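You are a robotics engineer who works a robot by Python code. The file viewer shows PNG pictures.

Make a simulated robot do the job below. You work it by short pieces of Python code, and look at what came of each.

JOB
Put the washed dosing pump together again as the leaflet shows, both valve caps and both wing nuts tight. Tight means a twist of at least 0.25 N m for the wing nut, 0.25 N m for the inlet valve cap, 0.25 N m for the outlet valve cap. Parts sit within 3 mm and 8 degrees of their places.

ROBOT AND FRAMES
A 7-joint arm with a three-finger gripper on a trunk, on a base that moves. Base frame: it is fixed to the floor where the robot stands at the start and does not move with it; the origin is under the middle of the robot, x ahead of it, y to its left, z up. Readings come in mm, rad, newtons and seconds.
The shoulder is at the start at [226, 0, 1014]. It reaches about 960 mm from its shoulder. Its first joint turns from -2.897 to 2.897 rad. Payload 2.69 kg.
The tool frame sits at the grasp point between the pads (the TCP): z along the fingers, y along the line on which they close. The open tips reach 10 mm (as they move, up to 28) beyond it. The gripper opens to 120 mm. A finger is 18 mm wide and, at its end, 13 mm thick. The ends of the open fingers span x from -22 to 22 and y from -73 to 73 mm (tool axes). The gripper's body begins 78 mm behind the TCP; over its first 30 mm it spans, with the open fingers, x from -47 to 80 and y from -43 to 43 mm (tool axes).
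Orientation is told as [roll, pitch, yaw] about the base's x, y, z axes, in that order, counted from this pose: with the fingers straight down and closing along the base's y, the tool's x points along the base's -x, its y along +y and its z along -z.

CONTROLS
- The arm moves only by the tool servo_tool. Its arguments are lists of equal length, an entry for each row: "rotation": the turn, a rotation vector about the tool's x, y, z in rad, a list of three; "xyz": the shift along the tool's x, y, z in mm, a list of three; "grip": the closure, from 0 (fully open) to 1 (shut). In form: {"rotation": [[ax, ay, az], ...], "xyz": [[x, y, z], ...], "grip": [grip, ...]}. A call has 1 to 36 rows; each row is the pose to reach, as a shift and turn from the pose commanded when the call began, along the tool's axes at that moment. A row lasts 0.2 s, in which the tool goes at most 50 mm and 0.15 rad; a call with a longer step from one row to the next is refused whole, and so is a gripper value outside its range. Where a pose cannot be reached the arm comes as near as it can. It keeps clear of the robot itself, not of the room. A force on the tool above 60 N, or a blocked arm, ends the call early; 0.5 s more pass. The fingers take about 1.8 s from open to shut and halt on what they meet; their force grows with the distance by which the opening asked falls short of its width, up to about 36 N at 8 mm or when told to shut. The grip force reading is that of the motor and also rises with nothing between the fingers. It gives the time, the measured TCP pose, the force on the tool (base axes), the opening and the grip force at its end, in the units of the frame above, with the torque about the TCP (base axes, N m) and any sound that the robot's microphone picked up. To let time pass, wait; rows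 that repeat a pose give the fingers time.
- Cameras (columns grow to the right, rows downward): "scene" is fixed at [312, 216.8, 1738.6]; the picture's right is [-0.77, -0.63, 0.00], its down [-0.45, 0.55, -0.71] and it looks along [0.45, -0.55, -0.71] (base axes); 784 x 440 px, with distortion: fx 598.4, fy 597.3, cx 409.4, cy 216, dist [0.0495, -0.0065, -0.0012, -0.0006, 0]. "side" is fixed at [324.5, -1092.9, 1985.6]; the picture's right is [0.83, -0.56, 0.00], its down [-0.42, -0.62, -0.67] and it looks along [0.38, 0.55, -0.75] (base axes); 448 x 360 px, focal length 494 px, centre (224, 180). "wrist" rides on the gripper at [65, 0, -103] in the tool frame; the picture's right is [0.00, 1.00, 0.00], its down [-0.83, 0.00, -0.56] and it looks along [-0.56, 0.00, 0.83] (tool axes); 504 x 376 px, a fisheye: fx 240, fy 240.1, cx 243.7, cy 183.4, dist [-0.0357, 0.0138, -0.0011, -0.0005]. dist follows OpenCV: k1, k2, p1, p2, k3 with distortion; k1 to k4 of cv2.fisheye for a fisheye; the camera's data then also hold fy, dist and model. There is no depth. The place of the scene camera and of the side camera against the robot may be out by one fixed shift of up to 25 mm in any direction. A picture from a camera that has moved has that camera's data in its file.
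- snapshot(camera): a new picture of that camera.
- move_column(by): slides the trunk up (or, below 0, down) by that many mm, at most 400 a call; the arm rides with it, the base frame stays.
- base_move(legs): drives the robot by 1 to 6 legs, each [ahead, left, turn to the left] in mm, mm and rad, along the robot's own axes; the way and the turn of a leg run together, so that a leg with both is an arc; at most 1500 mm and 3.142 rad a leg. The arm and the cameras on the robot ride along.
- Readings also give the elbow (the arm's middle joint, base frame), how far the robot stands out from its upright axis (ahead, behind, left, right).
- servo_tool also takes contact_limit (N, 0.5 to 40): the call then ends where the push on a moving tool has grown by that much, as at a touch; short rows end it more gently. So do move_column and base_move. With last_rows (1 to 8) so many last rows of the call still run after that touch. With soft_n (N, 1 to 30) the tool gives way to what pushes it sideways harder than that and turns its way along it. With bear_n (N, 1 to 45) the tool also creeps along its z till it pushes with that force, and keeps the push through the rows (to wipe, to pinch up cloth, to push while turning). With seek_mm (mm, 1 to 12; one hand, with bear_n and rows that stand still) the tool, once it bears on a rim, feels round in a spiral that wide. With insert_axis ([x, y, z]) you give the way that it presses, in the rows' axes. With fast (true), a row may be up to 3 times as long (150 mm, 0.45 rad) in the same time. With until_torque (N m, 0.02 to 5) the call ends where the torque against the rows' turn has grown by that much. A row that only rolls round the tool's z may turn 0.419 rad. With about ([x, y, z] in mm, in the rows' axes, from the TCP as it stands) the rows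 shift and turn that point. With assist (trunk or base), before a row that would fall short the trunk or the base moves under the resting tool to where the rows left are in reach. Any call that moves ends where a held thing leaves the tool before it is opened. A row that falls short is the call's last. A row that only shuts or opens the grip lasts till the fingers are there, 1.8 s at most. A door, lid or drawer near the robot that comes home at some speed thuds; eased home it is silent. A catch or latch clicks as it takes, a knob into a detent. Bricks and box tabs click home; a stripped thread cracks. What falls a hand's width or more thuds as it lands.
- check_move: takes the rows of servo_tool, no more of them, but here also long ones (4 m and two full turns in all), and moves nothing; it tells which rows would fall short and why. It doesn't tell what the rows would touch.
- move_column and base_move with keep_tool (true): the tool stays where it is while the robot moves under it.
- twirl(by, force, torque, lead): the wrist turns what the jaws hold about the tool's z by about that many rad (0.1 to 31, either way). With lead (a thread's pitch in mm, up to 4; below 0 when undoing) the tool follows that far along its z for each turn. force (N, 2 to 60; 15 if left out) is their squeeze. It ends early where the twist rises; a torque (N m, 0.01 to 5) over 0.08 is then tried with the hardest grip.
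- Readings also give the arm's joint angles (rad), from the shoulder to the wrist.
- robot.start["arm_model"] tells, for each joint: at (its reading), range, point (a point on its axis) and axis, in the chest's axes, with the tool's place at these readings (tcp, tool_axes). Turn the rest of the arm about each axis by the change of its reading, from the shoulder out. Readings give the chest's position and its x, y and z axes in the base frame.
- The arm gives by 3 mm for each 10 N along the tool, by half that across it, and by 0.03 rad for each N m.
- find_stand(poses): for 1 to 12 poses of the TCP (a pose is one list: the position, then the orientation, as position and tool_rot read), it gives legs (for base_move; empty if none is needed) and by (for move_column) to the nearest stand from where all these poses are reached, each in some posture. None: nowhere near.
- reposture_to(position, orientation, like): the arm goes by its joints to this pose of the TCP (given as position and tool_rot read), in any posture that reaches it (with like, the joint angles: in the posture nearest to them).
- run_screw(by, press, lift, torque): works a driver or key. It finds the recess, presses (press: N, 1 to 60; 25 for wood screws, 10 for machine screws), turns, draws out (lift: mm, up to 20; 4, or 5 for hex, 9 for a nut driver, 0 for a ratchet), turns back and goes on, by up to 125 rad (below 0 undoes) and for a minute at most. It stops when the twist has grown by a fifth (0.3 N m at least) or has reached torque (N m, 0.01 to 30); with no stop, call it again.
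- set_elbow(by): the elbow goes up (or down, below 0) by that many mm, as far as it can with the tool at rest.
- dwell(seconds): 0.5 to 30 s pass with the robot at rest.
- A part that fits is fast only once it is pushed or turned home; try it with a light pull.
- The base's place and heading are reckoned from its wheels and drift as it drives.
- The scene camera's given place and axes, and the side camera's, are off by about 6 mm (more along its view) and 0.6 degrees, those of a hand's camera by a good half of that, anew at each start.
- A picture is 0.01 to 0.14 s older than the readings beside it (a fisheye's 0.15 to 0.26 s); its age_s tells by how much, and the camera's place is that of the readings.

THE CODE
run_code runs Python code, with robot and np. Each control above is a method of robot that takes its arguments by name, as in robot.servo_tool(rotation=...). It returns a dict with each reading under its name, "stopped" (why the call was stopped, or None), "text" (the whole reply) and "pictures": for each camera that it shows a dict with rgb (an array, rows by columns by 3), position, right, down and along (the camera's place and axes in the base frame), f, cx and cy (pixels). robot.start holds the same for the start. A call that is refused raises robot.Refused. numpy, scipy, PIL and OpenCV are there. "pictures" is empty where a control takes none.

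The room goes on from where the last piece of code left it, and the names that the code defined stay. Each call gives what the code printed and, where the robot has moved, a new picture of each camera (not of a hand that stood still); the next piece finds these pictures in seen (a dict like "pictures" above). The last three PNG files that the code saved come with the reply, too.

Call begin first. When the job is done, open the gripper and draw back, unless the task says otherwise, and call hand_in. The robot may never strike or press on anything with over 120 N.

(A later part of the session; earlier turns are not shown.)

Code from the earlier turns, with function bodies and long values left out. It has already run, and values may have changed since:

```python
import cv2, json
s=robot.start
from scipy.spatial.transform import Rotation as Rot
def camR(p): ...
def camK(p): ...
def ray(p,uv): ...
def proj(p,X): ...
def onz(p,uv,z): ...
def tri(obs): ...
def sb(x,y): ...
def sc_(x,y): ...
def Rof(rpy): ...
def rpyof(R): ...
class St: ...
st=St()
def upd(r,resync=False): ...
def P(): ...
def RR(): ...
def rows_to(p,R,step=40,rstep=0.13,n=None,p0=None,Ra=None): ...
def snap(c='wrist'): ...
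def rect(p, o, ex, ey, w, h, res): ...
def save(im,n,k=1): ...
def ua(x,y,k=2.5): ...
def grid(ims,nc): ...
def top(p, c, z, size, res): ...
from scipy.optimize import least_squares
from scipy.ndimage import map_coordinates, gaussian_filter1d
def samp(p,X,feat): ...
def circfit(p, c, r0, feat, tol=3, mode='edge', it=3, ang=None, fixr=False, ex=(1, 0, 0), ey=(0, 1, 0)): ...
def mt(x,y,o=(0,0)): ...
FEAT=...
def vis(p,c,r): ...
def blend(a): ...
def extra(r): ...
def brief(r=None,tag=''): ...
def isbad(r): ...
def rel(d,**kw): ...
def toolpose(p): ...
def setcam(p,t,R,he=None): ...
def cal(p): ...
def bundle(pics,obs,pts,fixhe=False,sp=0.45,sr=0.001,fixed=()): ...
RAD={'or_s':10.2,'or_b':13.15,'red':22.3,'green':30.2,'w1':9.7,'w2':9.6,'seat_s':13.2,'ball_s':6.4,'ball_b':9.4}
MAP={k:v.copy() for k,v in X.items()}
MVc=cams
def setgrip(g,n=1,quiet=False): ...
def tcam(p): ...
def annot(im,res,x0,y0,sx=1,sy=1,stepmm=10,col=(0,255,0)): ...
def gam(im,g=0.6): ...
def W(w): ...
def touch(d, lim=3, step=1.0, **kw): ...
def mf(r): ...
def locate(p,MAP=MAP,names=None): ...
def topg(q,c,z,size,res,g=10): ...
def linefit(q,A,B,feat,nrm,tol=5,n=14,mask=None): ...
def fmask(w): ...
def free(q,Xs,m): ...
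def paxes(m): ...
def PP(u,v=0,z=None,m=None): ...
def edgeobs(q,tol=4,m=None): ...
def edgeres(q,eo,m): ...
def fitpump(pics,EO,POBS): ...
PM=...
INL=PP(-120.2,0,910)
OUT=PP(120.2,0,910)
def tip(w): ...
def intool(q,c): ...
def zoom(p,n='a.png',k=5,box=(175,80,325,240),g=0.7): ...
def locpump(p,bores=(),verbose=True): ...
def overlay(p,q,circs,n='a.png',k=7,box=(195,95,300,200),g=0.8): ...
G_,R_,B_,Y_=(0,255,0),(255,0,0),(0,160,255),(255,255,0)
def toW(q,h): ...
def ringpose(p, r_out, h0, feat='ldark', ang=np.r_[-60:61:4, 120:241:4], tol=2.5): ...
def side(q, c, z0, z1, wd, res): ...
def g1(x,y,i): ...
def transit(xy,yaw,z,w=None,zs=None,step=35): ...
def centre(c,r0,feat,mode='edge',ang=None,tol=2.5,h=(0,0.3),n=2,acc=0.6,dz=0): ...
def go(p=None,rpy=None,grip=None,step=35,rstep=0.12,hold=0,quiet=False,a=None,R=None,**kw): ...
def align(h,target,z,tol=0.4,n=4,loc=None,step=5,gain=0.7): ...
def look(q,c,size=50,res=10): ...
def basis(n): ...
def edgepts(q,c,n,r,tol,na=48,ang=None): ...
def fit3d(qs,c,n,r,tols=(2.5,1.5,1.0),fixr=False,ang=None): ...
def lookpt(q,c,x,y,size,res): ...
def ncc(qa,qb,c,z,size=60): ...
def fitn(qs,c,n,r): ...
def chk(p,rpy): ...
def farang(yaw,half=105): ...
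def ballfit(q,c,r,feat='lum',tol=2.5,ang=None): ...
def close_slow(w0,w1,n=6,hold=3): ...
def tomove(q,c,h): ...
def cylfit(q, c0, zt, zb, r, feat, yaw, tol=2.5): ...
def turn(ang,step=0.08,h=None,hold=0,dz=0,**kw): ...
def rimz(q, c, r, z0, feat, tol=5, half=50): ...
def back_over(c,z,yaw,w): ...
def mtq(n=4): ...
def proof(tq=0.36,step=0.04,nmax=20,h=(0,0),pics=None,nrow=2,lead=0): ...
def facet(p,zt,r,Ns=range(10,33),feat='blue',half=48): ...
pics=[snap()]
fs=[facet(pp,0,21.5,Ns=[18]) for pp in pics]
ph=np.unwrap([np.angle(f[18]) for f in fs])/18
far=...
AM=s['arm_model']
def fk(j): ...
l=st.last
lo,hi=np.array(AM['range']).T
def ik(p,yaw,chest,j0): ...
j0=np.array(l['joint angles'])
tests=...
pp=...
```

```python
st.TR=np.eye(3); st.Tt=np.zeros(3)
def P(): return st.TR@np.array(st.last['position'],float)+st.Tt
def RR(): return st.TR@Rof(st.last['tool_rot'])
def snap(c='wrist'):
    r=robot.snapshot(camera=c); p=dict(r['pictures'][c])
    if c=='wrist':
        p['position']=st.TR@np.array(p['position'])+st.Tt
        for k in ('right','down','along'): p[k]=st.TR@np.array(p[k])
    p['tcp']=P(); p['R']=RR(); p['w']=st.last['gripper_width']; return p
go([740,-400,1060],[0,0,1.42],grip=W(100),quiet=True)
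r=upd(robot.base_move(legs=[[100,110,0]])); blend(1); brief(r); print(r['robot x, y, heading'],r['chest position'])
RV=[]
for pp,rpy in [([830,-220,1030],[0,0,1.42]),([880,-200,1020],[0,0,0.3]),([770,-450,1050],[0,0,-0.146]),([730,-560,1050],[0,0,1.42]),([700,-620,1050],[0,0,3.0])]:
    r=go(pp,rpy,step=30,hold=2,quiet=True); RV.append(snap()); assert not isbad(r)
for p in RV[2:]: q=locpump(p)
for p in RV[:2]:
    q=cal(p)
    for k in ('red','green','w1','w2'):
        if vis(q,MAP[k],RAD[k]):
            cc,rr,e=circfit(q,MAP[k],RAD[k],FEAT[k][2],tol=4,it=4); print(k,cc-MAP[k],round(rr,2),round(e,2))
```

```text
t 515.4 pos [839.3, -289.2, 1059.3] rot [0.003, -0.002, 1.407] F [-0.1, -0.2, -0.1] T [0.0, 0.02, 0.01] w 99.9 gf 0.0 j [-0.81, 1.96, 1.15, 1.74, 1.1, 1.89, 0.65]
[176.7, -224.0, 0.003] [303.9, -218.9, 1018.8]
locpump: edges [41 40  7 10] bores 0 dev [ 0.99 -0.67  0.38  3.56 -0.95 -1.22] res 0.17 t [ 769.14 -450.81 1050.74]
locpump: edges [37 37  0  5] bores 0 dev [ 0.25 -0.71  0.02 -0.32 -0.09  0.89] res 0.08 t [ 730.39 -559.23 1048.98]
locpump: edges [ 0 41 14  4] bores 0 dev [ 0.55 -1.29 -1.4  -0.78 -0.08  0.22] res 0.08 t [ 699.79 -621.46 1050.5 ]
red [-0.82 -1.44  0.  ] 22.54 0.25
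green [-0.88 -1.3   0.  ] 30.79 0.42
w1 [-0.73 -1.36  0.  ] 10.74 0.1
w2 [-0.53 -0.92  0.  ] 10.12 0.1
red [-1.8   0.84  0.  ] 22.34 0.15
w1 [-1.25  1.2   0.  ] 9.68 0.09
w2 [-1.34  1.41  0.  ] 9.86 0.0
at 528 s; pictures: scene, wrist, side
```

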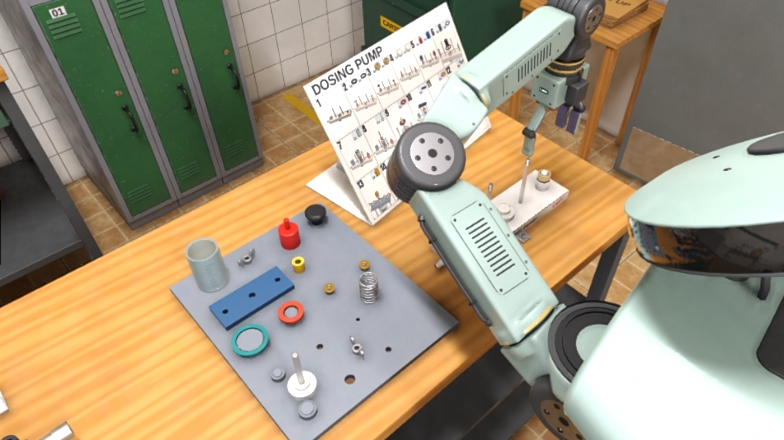

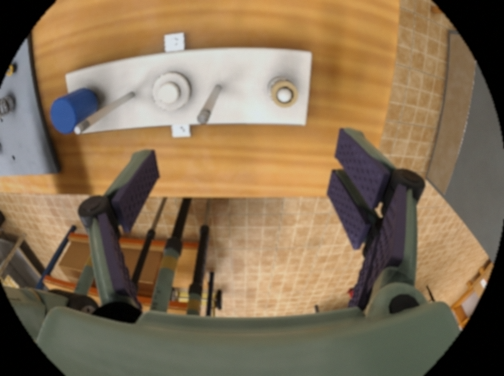

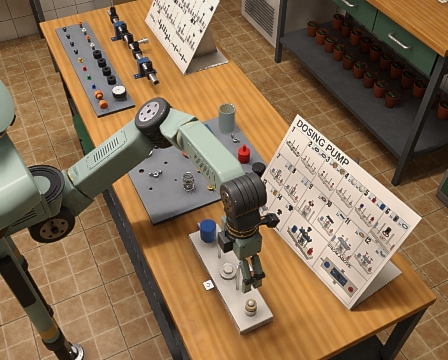

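```python
st.Tt=np.array([0.8,-0.6,0]); st.cp=st.cp+st.Tt
go([780,-280,1050],[0,0,3.0],grip=W(56),quiet=True)
c=np.array([1007.5,-230.7,912.])
transit(c,3.0,985,zs=1020)
p=snap(); q=cal(p); RC=[q]
save(np.hstack([side(q,c,860,950,60,7),side(MVc[15],c,860,950,60,7),side(MVc[10],c,860,950,60,7)]),'a.png')
overlay(p,q,[(c,19,G_),([c[0],c[1],872.4],19,B_),([c[0],c[1],930.8],4,Y_)],'b.png',box=(185,60,310,200),k=6)
```

```text
t 533.8 pos [1006.2, -228.2, 985.5] rot [-0.002, 0.0, 3.0] F [0.4, 0.2, -0.5] T [0.0, 0.0, -0.02] w 55.4 gf 0.0 j [-0.6, 1.84, 1.39, 1.19, 1.38, 1.84, -0.49] mean force: [0.21, 0.29, -0.44]
at 534 s; pictures: scene, wrist, side, a.png, b.png
```

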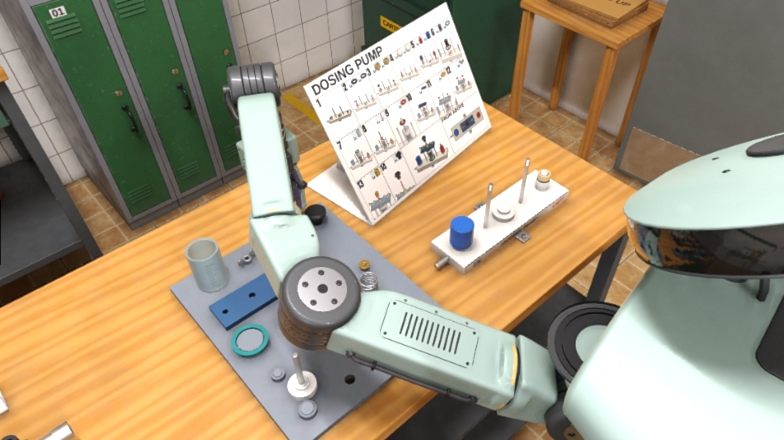

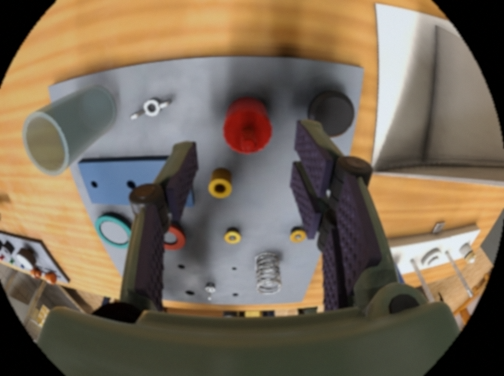

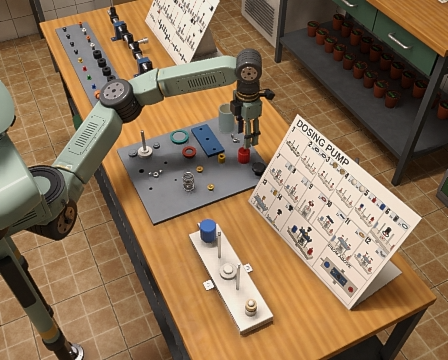

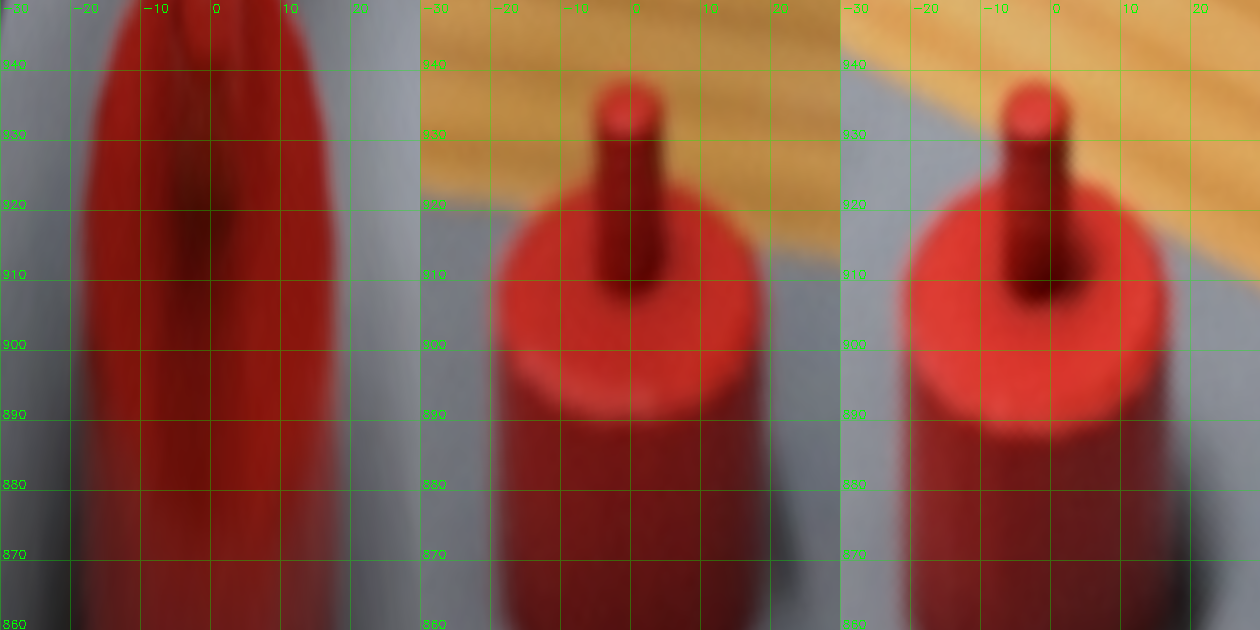

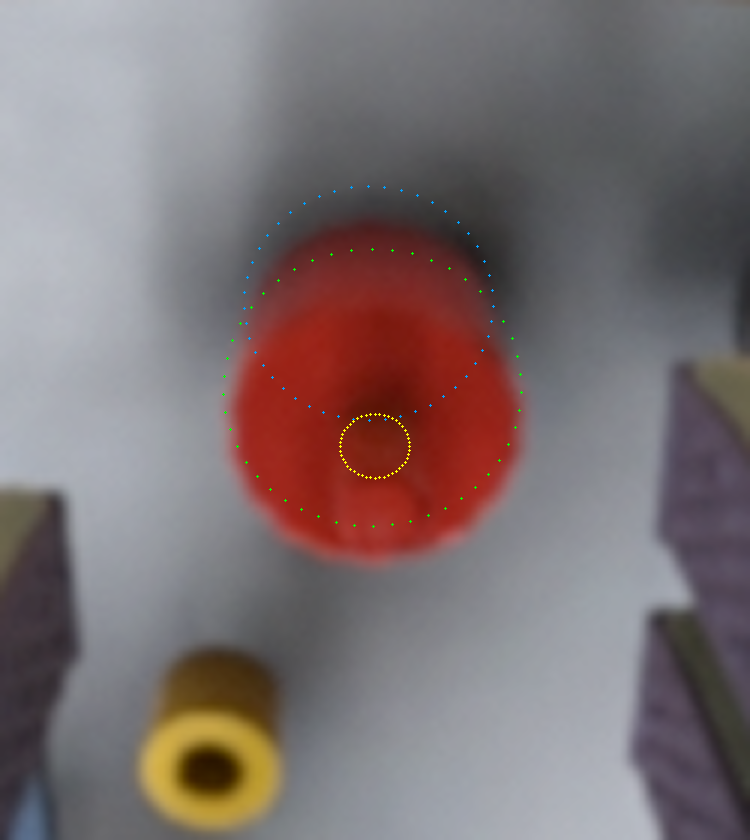

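```python
a,b=cylfit(q,[1002,-230.5],914,872.4,18.7,'red',3.0); print(a,b)
c=b[0]
rel(np.r_[(c-q['t'])[:2],-25],step=8,hold=2,quiet=True)
p=snap(); q=cal(p); a,b=cylfit(q,c,914,872.4,18.7,'red',3.0); print(a,b,q['t'])
c=(a[0]+b[0])/2
setgrip(W(47),1,True)
r=touch(np.r_[(c-q['t'])[:2],920-q['t'][2]],lim=3,step=4); assert not r['stopped']
p=snap(); q=cal(p); a,b=cylfit(q,c,914,872.4,18.7,'red',3.0); print(a,b,q['t'],intool(q,b[0]))
zoom(p)
```

```text
(array([1002.97, -230.34,  914.  ]), 18.7, 0.19958944399131795) (array([1002.11, -230.23,  872.4 ]), 18.7, 0.19769993250473483)
(array([1004.17, -231.57,  914.  ]), 18.7, 0.2053465555425511) (array([1002.89, -231.47,  872.4 ]), 18.7, 0.09835749268803795) [1003.16 -232.65  958.31]
 t 538.1 pos [1002.8, -231.7, 922.4] rot [-0.002, 0.0, 3.0] F [0.2, 0.1, -0.5] T [-0.01, -0.01, 0.04] w 46.9 gf 0.1 j [-0.64, 1.76, 1.44, 1.31, 1.42, 1.74, -0.55]
(array([1004.07, -230.87,  914.  ]), 18.7, 0.5051661824436344) (array([1002.39, -231.14,  872.4 ]), 18.7, 0.10301385321096213) [1002.87 -231.92  921.46] [-0.57 -0.63 49.06]
at 538 s; pictures: scene, wrist, side, a.png
```

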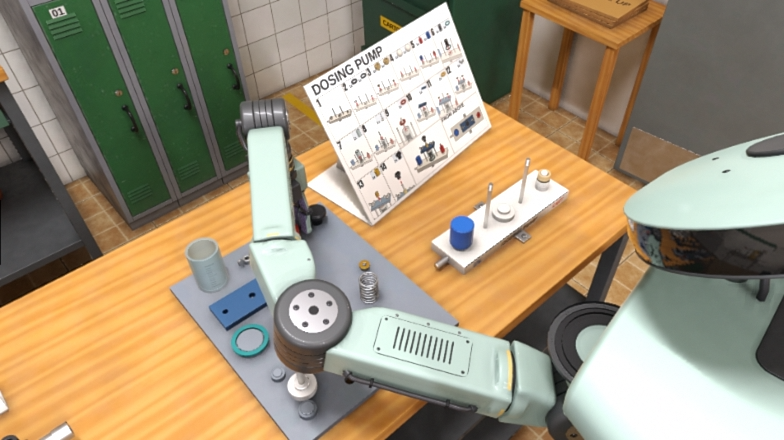

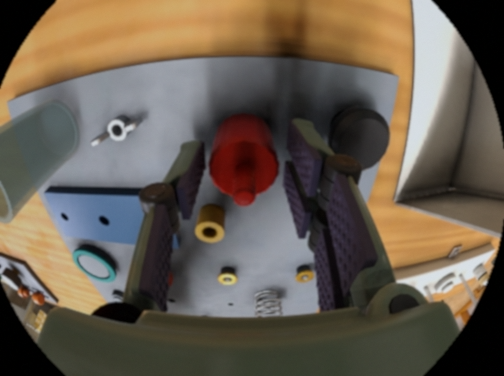

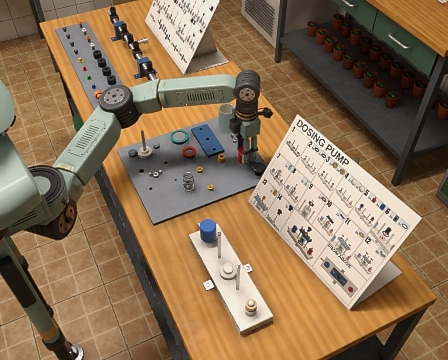

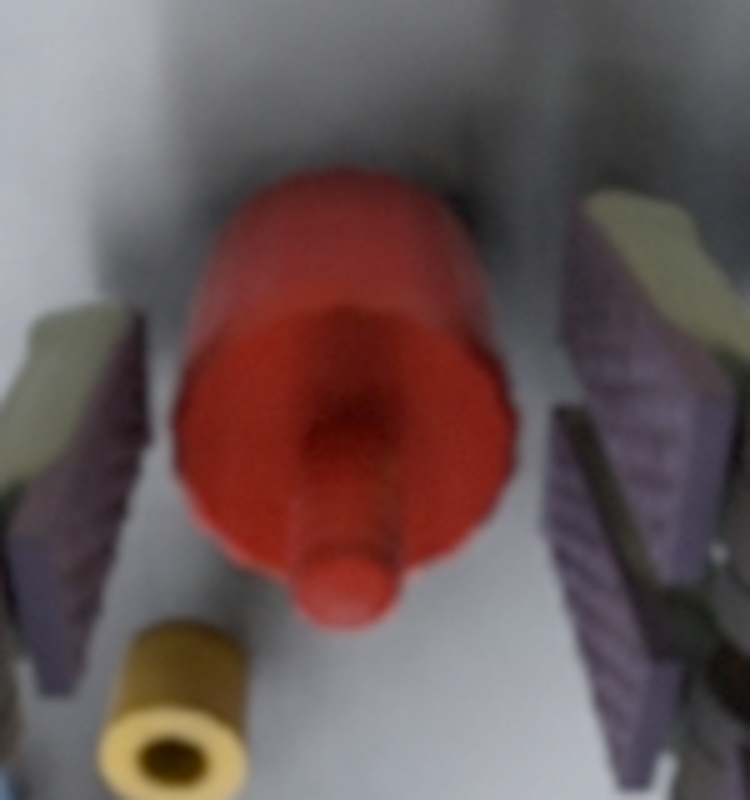

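```python
rel([0,0.7,0],hold=1,quiet=True)
r=setgrip(W(30.5),4)
p1=snap(); q1=cal(p1); print(q1['t']); zb=q1['t'][2]-872.4
r=rel([0,0,20],step=3,hold=2)
p2=snap()
for pp in (p1,p2): print(cylfit(tcam(pp),[0,0.5],zb-40,zb,18.7,'red',np.pi))
go([1000,-230,1000],step=20,quiet=True)
go([790,-290,1075],step=30,quiet=True)
transit(OUT,2.996,992,zs=1075,step=30)
p=snap(); q=locpump(p); print(cylfit(tcam(p),[0,0.5],zb-40,zb,18.7,'red',np.pi))
save(np.hstack([zoom(p2,None),zoom(p,None)]),'a.png',5)
```

```text
t 540.0 pos [1001.8, -230.1, 920.8] rot [-0.002, 0.0, 3.0] F [-0.2, 0.3, 0.3] T [0.01, 0.01, -0.03] w 36.7 gf 21.2 j [-0.65, 1.76, 1.44, 1.31, 1.42, 1.74, -0.54] mean force: [-0.03, -0.05, -0.24]
[1002.93 -230.83  920.59]
 t 541.9 pos [1003.6, -230.8, 940.7] rot [-0.002, 0.001, 3.0] F [-0.4, 0.7, 0.1] T [0.01, -0.03, -0.01] w 36.7 gf 20.9 j [-0.63, 1.78, 1.42, 1.28, 1.4, 1.77, -0.53] mean force: [-0.45, -0.07, -0.16]
((array([-0.4 ,  0.52,  8.19]), 18.7, 0.3971580015612304), (array([-0.28,  0.76, 48.19]), 18.7, 0.14953214068501985))
((array([-0.23,  0.5 ,  8.19]), 18.7, 0.2851792068102448), (array([-0.1 ,  0.65, 48.19]), 18.7, 0.10210797650853642))
 t 549.5 pos [708.3, -662.2, 992.1] rot [-0.002, 0.0, 3.0] F [0.8, -0.1, -0.6] T [-0.01, -0.01, -0.02] w 36.7 gf 21.6 j [0.16, 1.99, 1.47, 1.49, 1.16, 1.7, -1.56] mean force: [0.27, -0.06, -1.07]
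locpump: edges [ 0 22  6  2] bores 0 dev [-1.33 -0.37 -0.08 -0.53  0.37 -0.49] res 0.09 t [ 708.05 -663.19  991.52]
((array([-0.65,  0.26,  8.19]), 18.7, 0.4150505264183124), (array([-0.29,  0.68, 48.19]), 18.7, 0.0980213929629592))
at 550 s; pictures: scene, wrist, side, a.png
```

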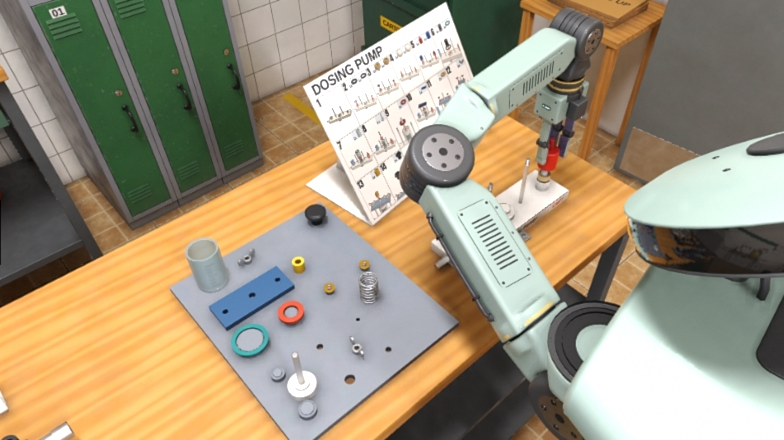

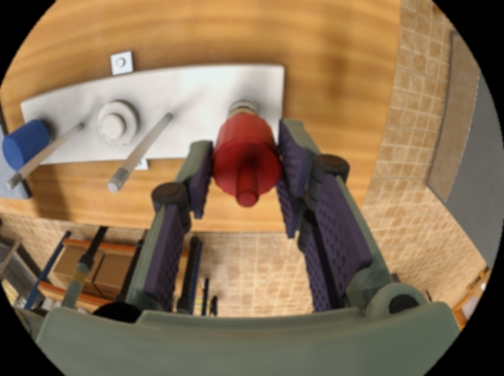

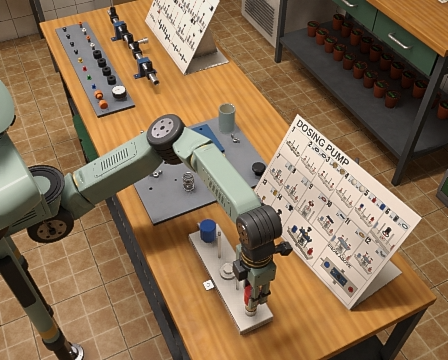

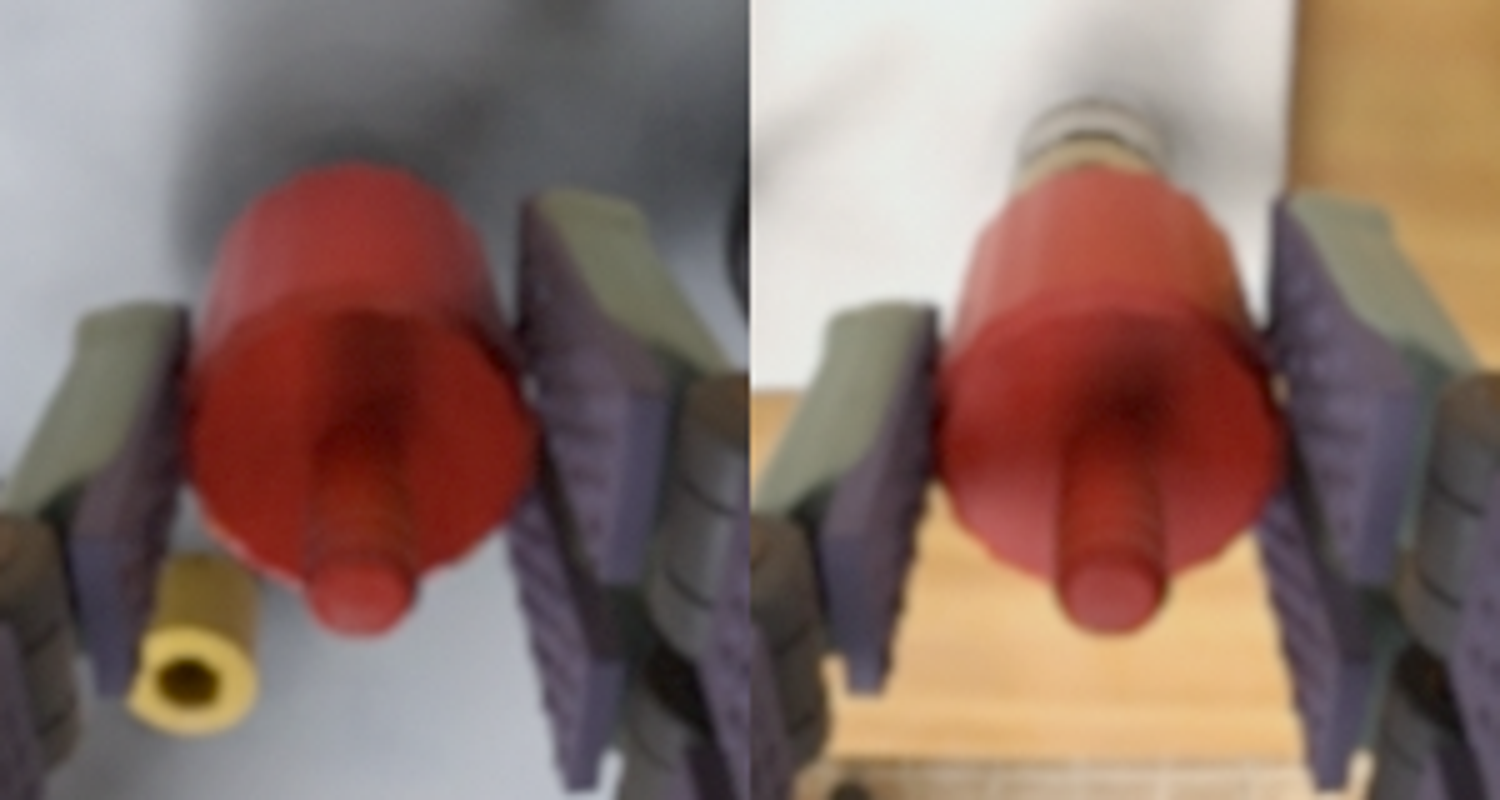

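```python
h=[-0.45,0.6,48.2]
p,q=align(h,OUT,974,step=4)
r=touch([0,0,-16],lim=2.5,step=1.0)
p,q=align(h,OUT,958,tol=0.4,n=3)
r=touch([0,0,-12],lim=3,step=0.5)
p=snap(); q=locpump(p); print(toW(q,h)-OUT)
```

```text
align err [  0.82   1.42 -17.47] t [ 707.96 -663.2   991.47] tilt [ 0. -0.]
  align err [ 0.56  0.84 -0.93] t [ 708.2  -662.64  974.93] tilt [-0.  0.]
  align err [-1.21  0.18 -1.34] t [ 710.03 -662.    975.34] tilt [-1. -1.]
  align err [ 0.57 -0.66  0.67] t [ 708.21 -661.11  973.33] tilt [0. 0.]
  align err [ 0.49 -0.58  0.66] t [ 708.31 -661.2   973.34] tilt [ 0. -0.]
 t 556.7 pos [708.2, -660.0, 958.0] rot [-0.002, 0.0, 3.0] F [0.1, 0.1, -0.3] T [0.02, 0.02, 0.0] w 36.7 gf 20.9 j [0.14, 1.95, 1.5, 1.55, 1.19, 1.64, -1.58]
  align err [ 0.7  -0.66  0.35] t [ 708.09 -661.15  957.65] tilt [-0. -0.]
  align err [-0.44  0.07  0.78] t [ 709.25 -661.89  957.22] tilt [-1. -1.]
  align err [-0.36 -0.02  0.74] t [ 709.17 -661.79  957.26] tilt [-1. -1.]
 t 562.3 pos [707.6, -660.0, 949.6] rot [-0.003, 0.0, 3.0] F [-0.4, 0.0, -0.6] T [0.04, 0.01, -0.02] w 36.7 gf 21.3 j [0.15, 1.94, 1.51, 1.56, 1.2, 1.63, -1.58] stopped in row 18: the force on the tool changed by as much as was asked; the commanded pose now lies on the row's line, as far along as the tool got
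locpump: edges [ 0 21  4  0] bores 0 dev [-0.22 -0.82  0.22 -0.51  0.1  -3.6 ] res 0.08 t [ 707.84 -661.84  949.3 ]
[-0.96  0.03 -8.9 ]
at 562 s; pictures: scene, wrist, side
```

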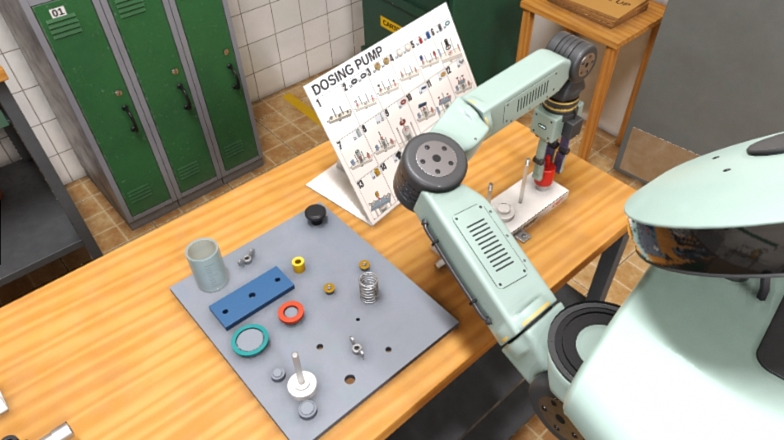

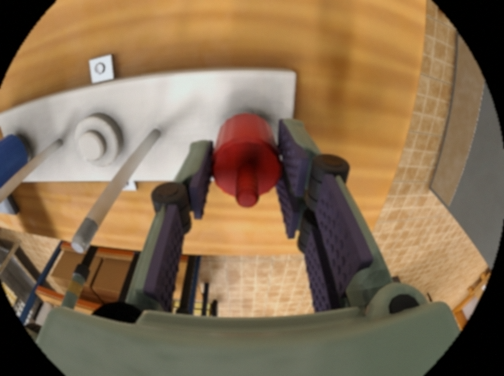

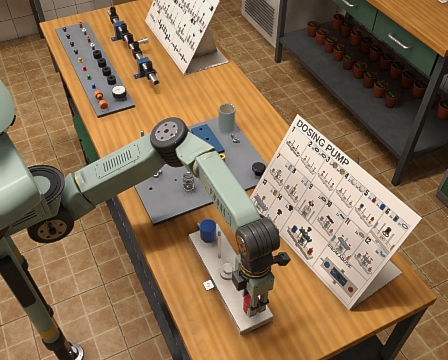

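```python
rel([0.5,0,0],hold=1,quiet=True)
for i in range(3):
    r=turn(1.1,0.08,h,bear_n=4,until_torque=0.15); print(r['elbow'])
    if isbad(r): break
p=snap(); q=locpump(p); print(toW(q,h)-OUT)
setgrip(W(47),2,True)
p=snap(); q=locpump(p); print(cylfit(q,OUT,940,900,18.7,'red',st.last['tool_rot'][2]))
```

```text
t 565.9 pos [709.1, -662.3, 950.0] rot [-0.002, -0.001, 1.898] F [-1.1, 3.3, 4.1] T [0.11, -0.23, 0.04] w 36.7 gf 21.4 j [0.16, 1.86, 1.43, 1.55, 1.28, 1.71, -0.51]
[739.4, -307.0, 1128.9]
 t 569.1 pos [706.7, -661.9, 949.0] rot [-0.003, -0.002, 0.8] F [-1.0, 2.4, 2.7] T [-0.01, 0.02, 0.02] w 36.7 gf 21.0 j [0.17, 1.79, 1.37, 1.56, 1.35, 1.77, 0.57]
[742.7, -311.9, 1105.5]
 t 572.5 pos [706.2, -661.5, 948.7] rot [-0.001, -0.002, -0.304] F [-0.9, 5.3, 3.5] T [-0.06, 0.01, 0.06] w 36.7 gf 21.4 j [0.18, 1.74, 1.32, 1.56, 1.4, 1.82, 1.66]
[747.1, -316.5, 1092.0]
locpump: edges [20  0  6  0] bores 0 dev [-0.65 -0.77 -0.12 -0.38  0.21  2.97] res 0.09 t [ 707.08 -663.01  948.74]
[-0.51 -0.35 -9.46]
locpump: edges [20  0  6  0] bores 0 dev [-0.23 -0.85  0.08  0.03  0.06 -0.51] res 0.09 t [ 707.58 -662.94  948.94]
((array([ 706.09, -661.93,  940.  ]), 18.7, 0.5954215882165421), (array([ 708.44, -662.54,  900.  ]), 18.7, 0.10063712801207636))
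at 574 s; pictures: scene, wrist, side
```

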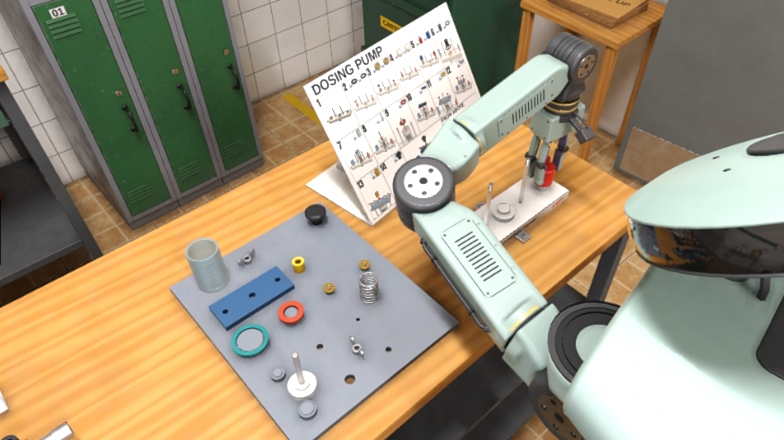

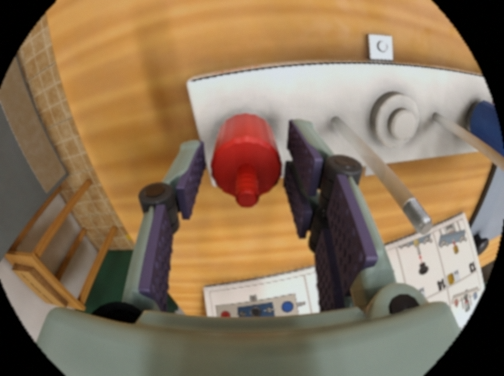

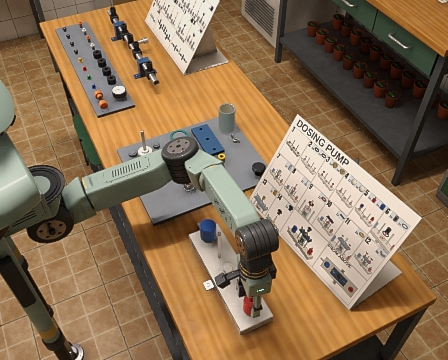

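```python
go([OUT[0],OUT[1],947],[0,0,1.2],rstep=0.14,quiet=True)
go([OUT[0],OUT[1],946],[0,0,2.996],rstep=0.14,hold=2,quiet=True)
r=upd(robot.set_elbow(by=60)); print(r['elbow'])
p,q=align([0,0.3,30],OUT,946,tol=0.5,n=3)
r=upd(robot.twirl(by=18,force=15,torque=0.4,lead=2.5)); blend(1); brief(r); st.grip=W(r['gripper_width'])
```

```text
[701.1, -304.4, 1205.6]
  align err [-1.28  1.58  1.79] t [ 709.56 -663.65  944.21] tilt [-2. -0.]
  align err [ 1.35  0.97 -0.25] t [ 706.97 -663.    946.25] tilt [-0. -1.]
  align err [-1.16 -0.73 -0.61] t [ 709.5  -661.29  946.61] tilt [ 0. -2.]
  align err [ 0.15 -0.02 -0.89] t [ 708.19 -661.96  946.89] tilt [ 1. -2.]
 t 639.0 pos [706.4, -662.0, 942.3] rot [-0.001, -0.013, 0.566] F [0.2, -0.4, 0.3] T [-0.02, 0.01, 0.01] w 54.8 gf 0.1 j [0.16, 1.87, 1.46, 1.57, 1.28, 1.68, 0.82] mean force: [-0.16, -0.22, -0.09] fingers rolled: 15.533 strokes: 7 stopped: the twist at the wrist rose to the torque asked for
at 639 s; pictures: scene, wrist, side
```

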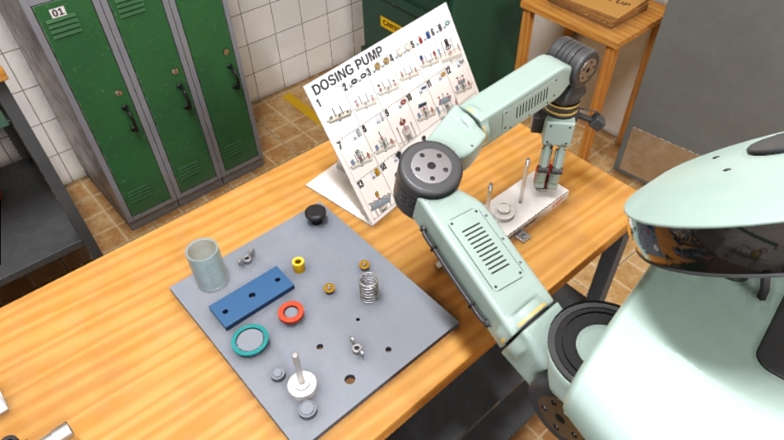

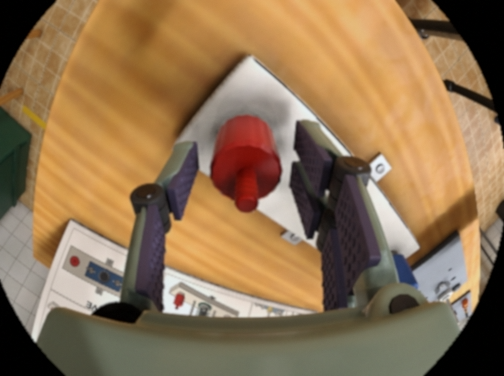

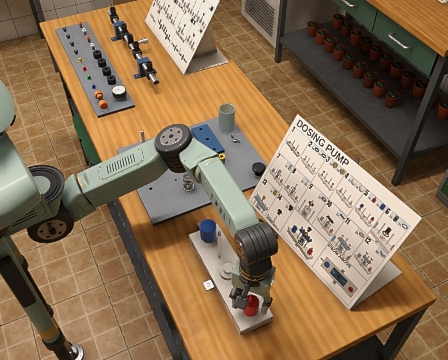

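```python
def facet2(p,zt,r,Ns,feat,a0=0,half=55):
    tq=tcam(p); ang=np.arange(a0-half,a0+half+.1,1.5); c,rr,e=circfit(tq,[0,0.3,zt],r,feat,tol=3,ang=ang,fixr=True)
    a=np.radians(ang); rs=r+np.arange(-3,3.01,0.02); u=np.c_[np.cos(a),np.sin(a),0*a]
    v=samp(tq,c+u[:,None,:]*rs[None,:,None],feat); g=-gaussian_filter1d(v,20,axis=1,order=1,mode='nearest'); R=rs[g[:,50:-50].argmax(1)+50]
    R=R-np.polyval(np.polyfit(a,R,3),a)
    return {N:(R*np.exp(-1j*N*a)).mean()*2 for N in Ns}
go([OUT[0],OUT[1],941],[0,0,1.0],hold=2,quiet=True)
p,q=align([0,0.3,30],OUT,941,tol=0.5,n=3)
setgrip(1.0,3,True)
pics=[snap()]; ys=[st.last['tool_rot'][2]]
for i in range(10):
    r=turn(0.1,0.025,[0,0.3,0]); pics.append(snap()); ys.append(r['tool_rot'][2])
    if isbad(r) or r['wrist_torque'][2]>0.72 or extra(r): break
setgrip(W(50),2,True)
fs=[facet2(pp,46,18.7,range(12,24),'red') for pp in pics]
print({N:round(np.mean([abs(f[N]) for f in fs]),2) for N in fs[0]})
ph=np.unwrap([np.angle(f[18]) for f in fs])/18
print('cap against hand',np.round(-(ph-ph[0]),3).tolist(),'hand',np.round(ys[0]-np.array(ys),2).tolist())
```

```text
align err [ 0.49 -0.38  0.2 ] t [ 708.05 -662.07  940.8 ] tilt [1. 2.]
  align err [ 0.77 -0.34  0.14] t [ 707.79 -662.08  940.86] tilt [1. 3.]
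  align err [0.14 0.59 0.22] t [ 708.41 -663.02  940.78] tilt [1. 2.]
  align err [0.08 0.59 0.3 ] t [ 708.46 -663.03  940.7 ] tilt [1. 2.]
 t 644.9 pos [707.4, -662.1, 940.1] rot [-0.001, -0.004, 0.921] F [-3.6, 2.2, 1.0] T [0.01, -0.06, 0.42] w 36.9 gf 35.8 j [0.15, 1.9, 1.49, 1.57, 1.25, 1.65, 0.48]
 t 645.9 pos [707.5, -662.1, 940.1] rot [-0.002, -0.004, 0.82] F [-2.6, 3.5, -0.1] T [0.17, -0.22, 0.53] w 36.9 gf 36.0 j [0.15, 1.89, 1.48, 1.57, 1.25, 1.66, 0.58]
 t 647.0 pos [707.5, -662.1, 940.1] rot [-0.005, -0.004, 0.723] F [-3.2, 3.5, -0.6] T [0.13, -0.17, 0.46] w 36.9 gf 36.0 j [0.15, 1.88, 1.48, 1.57, 1.26, 1.66, 0.67]
 t 648.1 pos [707.4, -662.3, 940.0] rot [-0.005, 0.0, 0.613] F [-4.3, 1.7, -0.2] T [0.03, 0.02, 0.47] w 36.9 gf 36.4 j [0.15, 1.87, 1.46, 1.57, 1.27, 1.67, 0.78]
 t 649.2 pos [707.2, -662.5, 940.0] rot [-0.006, -0.003, 0.518] F [-2.9, 4.5, 0.8] T [-0.23, -0.23, 0.4] w 36.9 gf 36.0 j [0.15, 1.87, 1.46, 1.57, 1.28, 1.68, 0.87]
 t 650.3 pos [707.2, -662.5, 939.9] rot [-0.006, 0.004, 0.413] F [-2.6, -0.9, -0.9] T [-0.08, 0.0, 0.47] w 36.9 gf 35.7 j [0.15, 1.86, 1.45, 1.57, 1.28, 1.68, 0.98]
 t 651.3 pos [707.6, -662.5, 940.7] rot [-0.005, -0.001, 0.317] F [-3.6, -0.5, -0.3] T [-0.11, 0.01, 0.44] w 36.9 gf 35.9 j [0.15, 1.85, 1.44, 1.57, 1.29, 1.69, 1.07]
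 t 652.3 pos [707.2, -662.5, 940.7] rot [-0.004, 0.003, 0.214] F [-6.7, 1.6, 0.7] T [0.01, 0.05, 0.46] w 36.9 gf 35.9 j [0.15, 1.84, 1.44, 1.57, 1.3, 1.7, 1.17]
 t 653.3 pos [706.2, -662.8, 940.8] rot [-0.006, 0.005, 0.114] F [-6.2, 0.4, 0.5] T [-0.04, 0.12, 0.48] w 36.5 gf 35.1 j [0.15, 1.83, 1.43, 1.57, 1.3, 1.7, 1.27]
 t 654.3 pos [706.0, -662.5, 940.8] rot [-0.003, 0.002, 0.018] F [-7.2, 3.0, 1.1] T [-0.2, 0.07, 0.58] w 36.5 gf 35.8 j [0.15, 1.83, 1.42, 1.57, 1.31, 1.71, 1.36]
{12: np.float64(0.03), 13: np.float64(0.03), 14: np.float64(0.02), 15: np.float64(0.03), 16: np.float64(0.07), 17: np.float64(0.12), 18: np.float64(0.13), 19: np.float64(0.11), 20: np.float64(0.06), 21: np.float64(0.02), 22: np.float64(0.03), 23: np.float64(0.04)}
cap against hand [-0.0, -0.027, -0.018, -0.018, -0.066, -0.104, -0.161, -0.23, -0.287, -0.344, -0.42] hand [0.0, 0.08, 0.18, 0.27, 0.38, 0.48, 0.58, 0.68, 0.78, 0.88, 0.98]
at 655 s; pictures: scene, wrist, side
```

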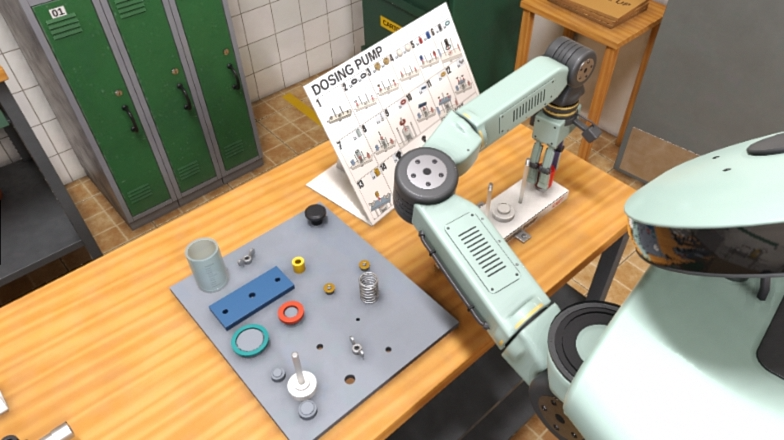

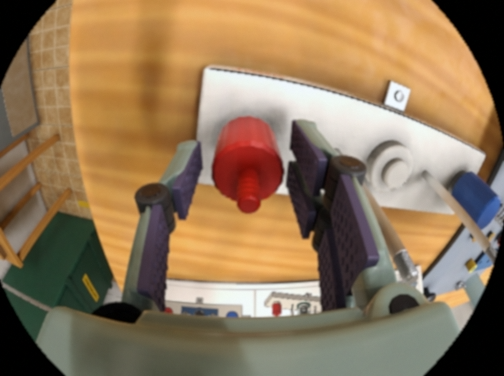

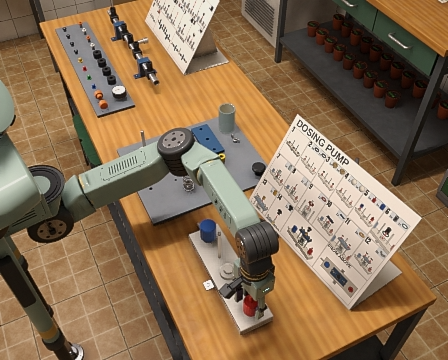

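```python
rel([0,0,70],step=12,quiet=True)
go([OUT[0],OUT[1],1040],[0,0,-0.146],grip=W(110),quiet=True)
CB=[]
for pp,rpy in [(PP(0,60,1030),[0,0,-0.146]),(PP(0,0,1030),[0,0,-0.146]),(PP(0,-70,1020),[0,-0.2,-0.146]),(PP(0,-80,960),[0,-0.45,-0.146])]:
    r=go(pp,rpy,step=20,rstep=0.08,hold=2,quiet=True); CB.append(locpump(snap()))
    if isbad(r): break
pu,pv=paxes(PM)
def pplane(q,u0,u1,z0,z1,res,v=0): return annot(rect(q,PP(u0,v,z1),pu,[0,0,-1],u1-u0,z1-z0,res),res,u0,z1,1,-1)
save(np.hstack([pplane(CB[-1],-70,70,870,1020,5.5),pplane(CB[-2],-70,70,870,1020,5.5)]),'a.png')
def ptop(q,u,z,size,res): return annot(rect(q,PP(u-size/2,size/2,z),pu,-pv,size,size,res),res,u-size/2,size/2,1,-1)
save(np.hstack([ptop(CB[0],0,892,70,9),ptop(CB[1],0,892,70,9)]),'b.png')
```

```text
locpump: edges [41 29  6  4] bores 0 dev [-0.04  0.08  0.81  0.16  0.12  0.92] res 0.17 t [ 785.47 -552.87 1030.22]
locpump: edges [21  0  5  5] bores 0 dev [-0.19 -0.08 -0.58 -0.    0.04 -0.65] res 0.07 t [ 728.01 -544.39 1030.44]
locpump: edges [25  0  7  3] bores 0 dev [ 0.07  0.14  0.25  0.33 -0.09 -1.03] res 0.08 t [ 658.68 -532.64 1019.68]
locpump: edges [19  0  7  2] bores 0 dev [-0.2  -0.38 -0.66  0.23  0.14 -1.35] res 0.11 t [ 647.45 -531.88  958.66]
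at 664 s; pictures: scene, wrist, side, a.png, b.png
```

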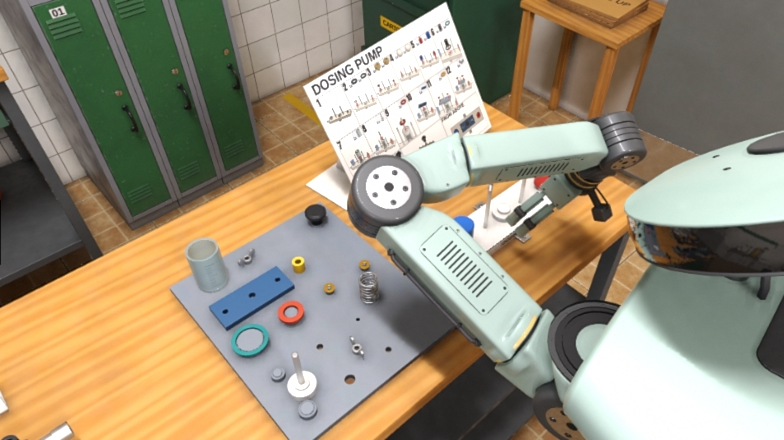

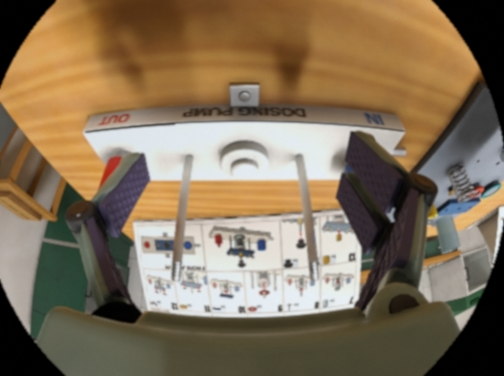

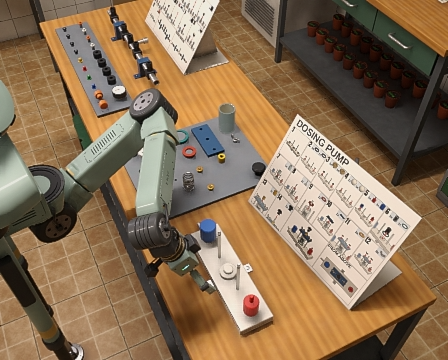

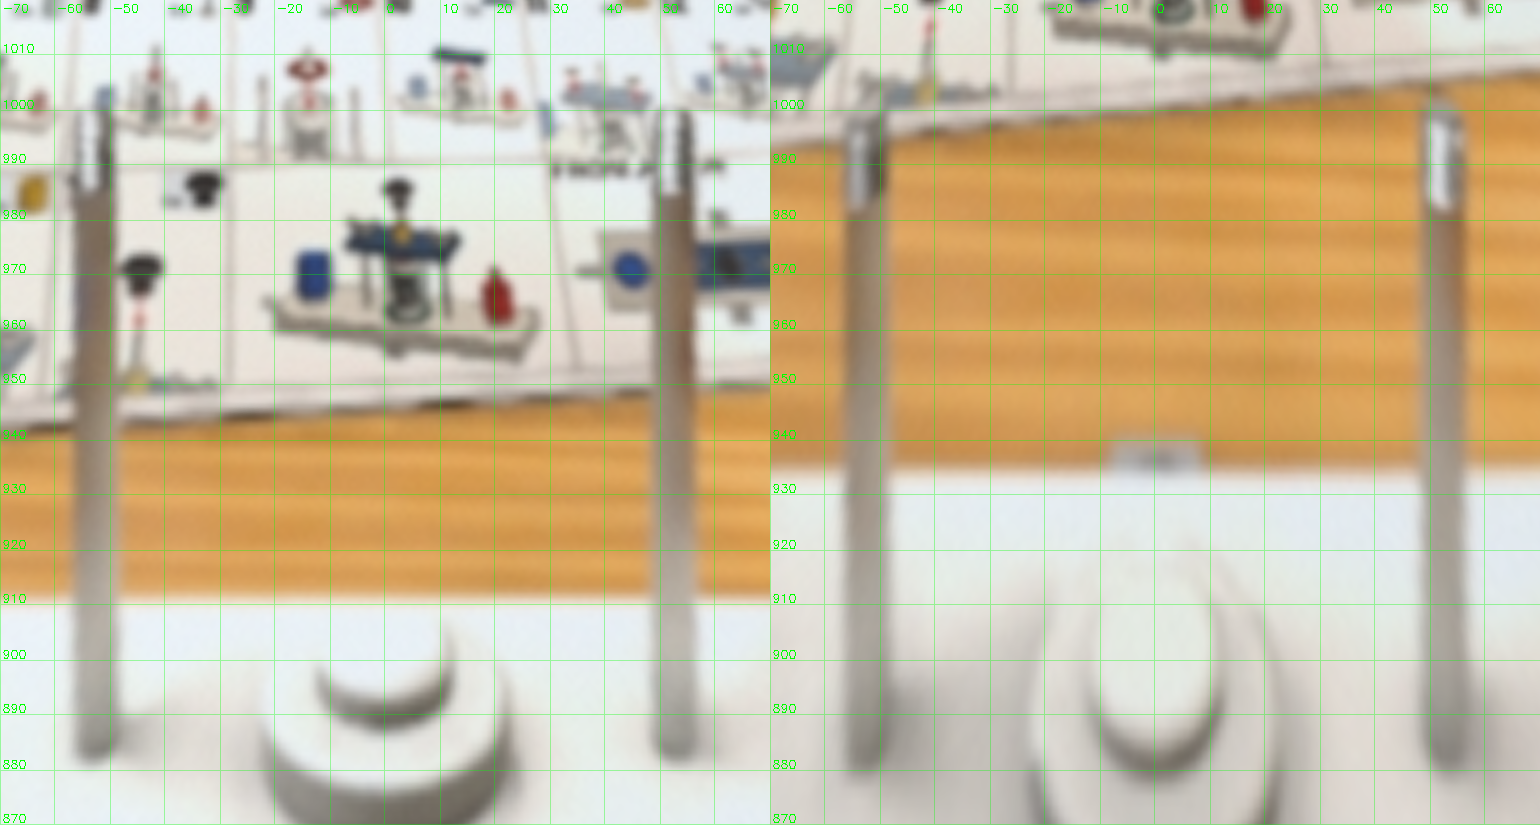

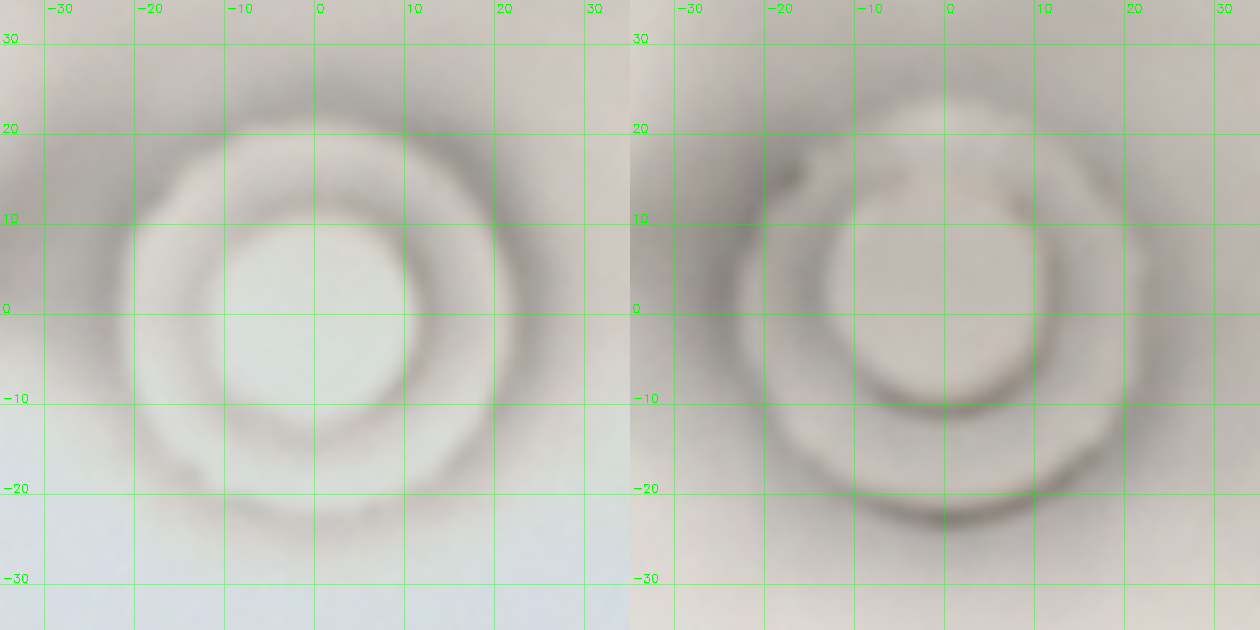

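```python
go(PP(0,-80,1040),[0,-0.1,-0.146],step=20,rstep=0.08,quiet=True)
go([850,-260,1080],[0,0,0.7],grip=W(66),quiet=True)
def toolview(q,t,R,ax,res=4,sh=(0,0,0)):
    # picture on the tool's x-z (ax=0) or y-z (ax=1) plane
    return annot(rect(q,t+np.array(sh)+R@(np.array([-110,0,-220.]) if ax==0 else np.array([0,-110,-220.])),R[:,ax],R[:,2],220,260,res),res,-110,-220,1,1,20)
SH=np.array([-19,-11,13.])
ims=[]
for yaw in (0.69,-0.45,3.83-0.7):
    r=go([880,-120,1060],[0,0,min(yaw,1.5)],quiet=True)
    if yaw>1.5: r=go([880,-120,1060],[0,0,2.6],quiet=True)
    go(hold=2,quiet=True)
    for cam in ('scene','side'):
        q=snap(cam); uv=proj(q,P()+SH+[0,0,90]); b=75 if cam=='scene' else 45
        u,v=int(uv[0]),int(uv[1]); im=q['rgb'][max(v-b,0):v+b,max(u-b,0):u+b]; ims.append(cv2.resize(im,(520,520),interpolation=cv2.INTER_CUBIC))
save(grid(ims[0::2]+ims[1::2],3),'a.png')
```

```text
at 680 s; pictures: scene, wrist, side, a.png
```

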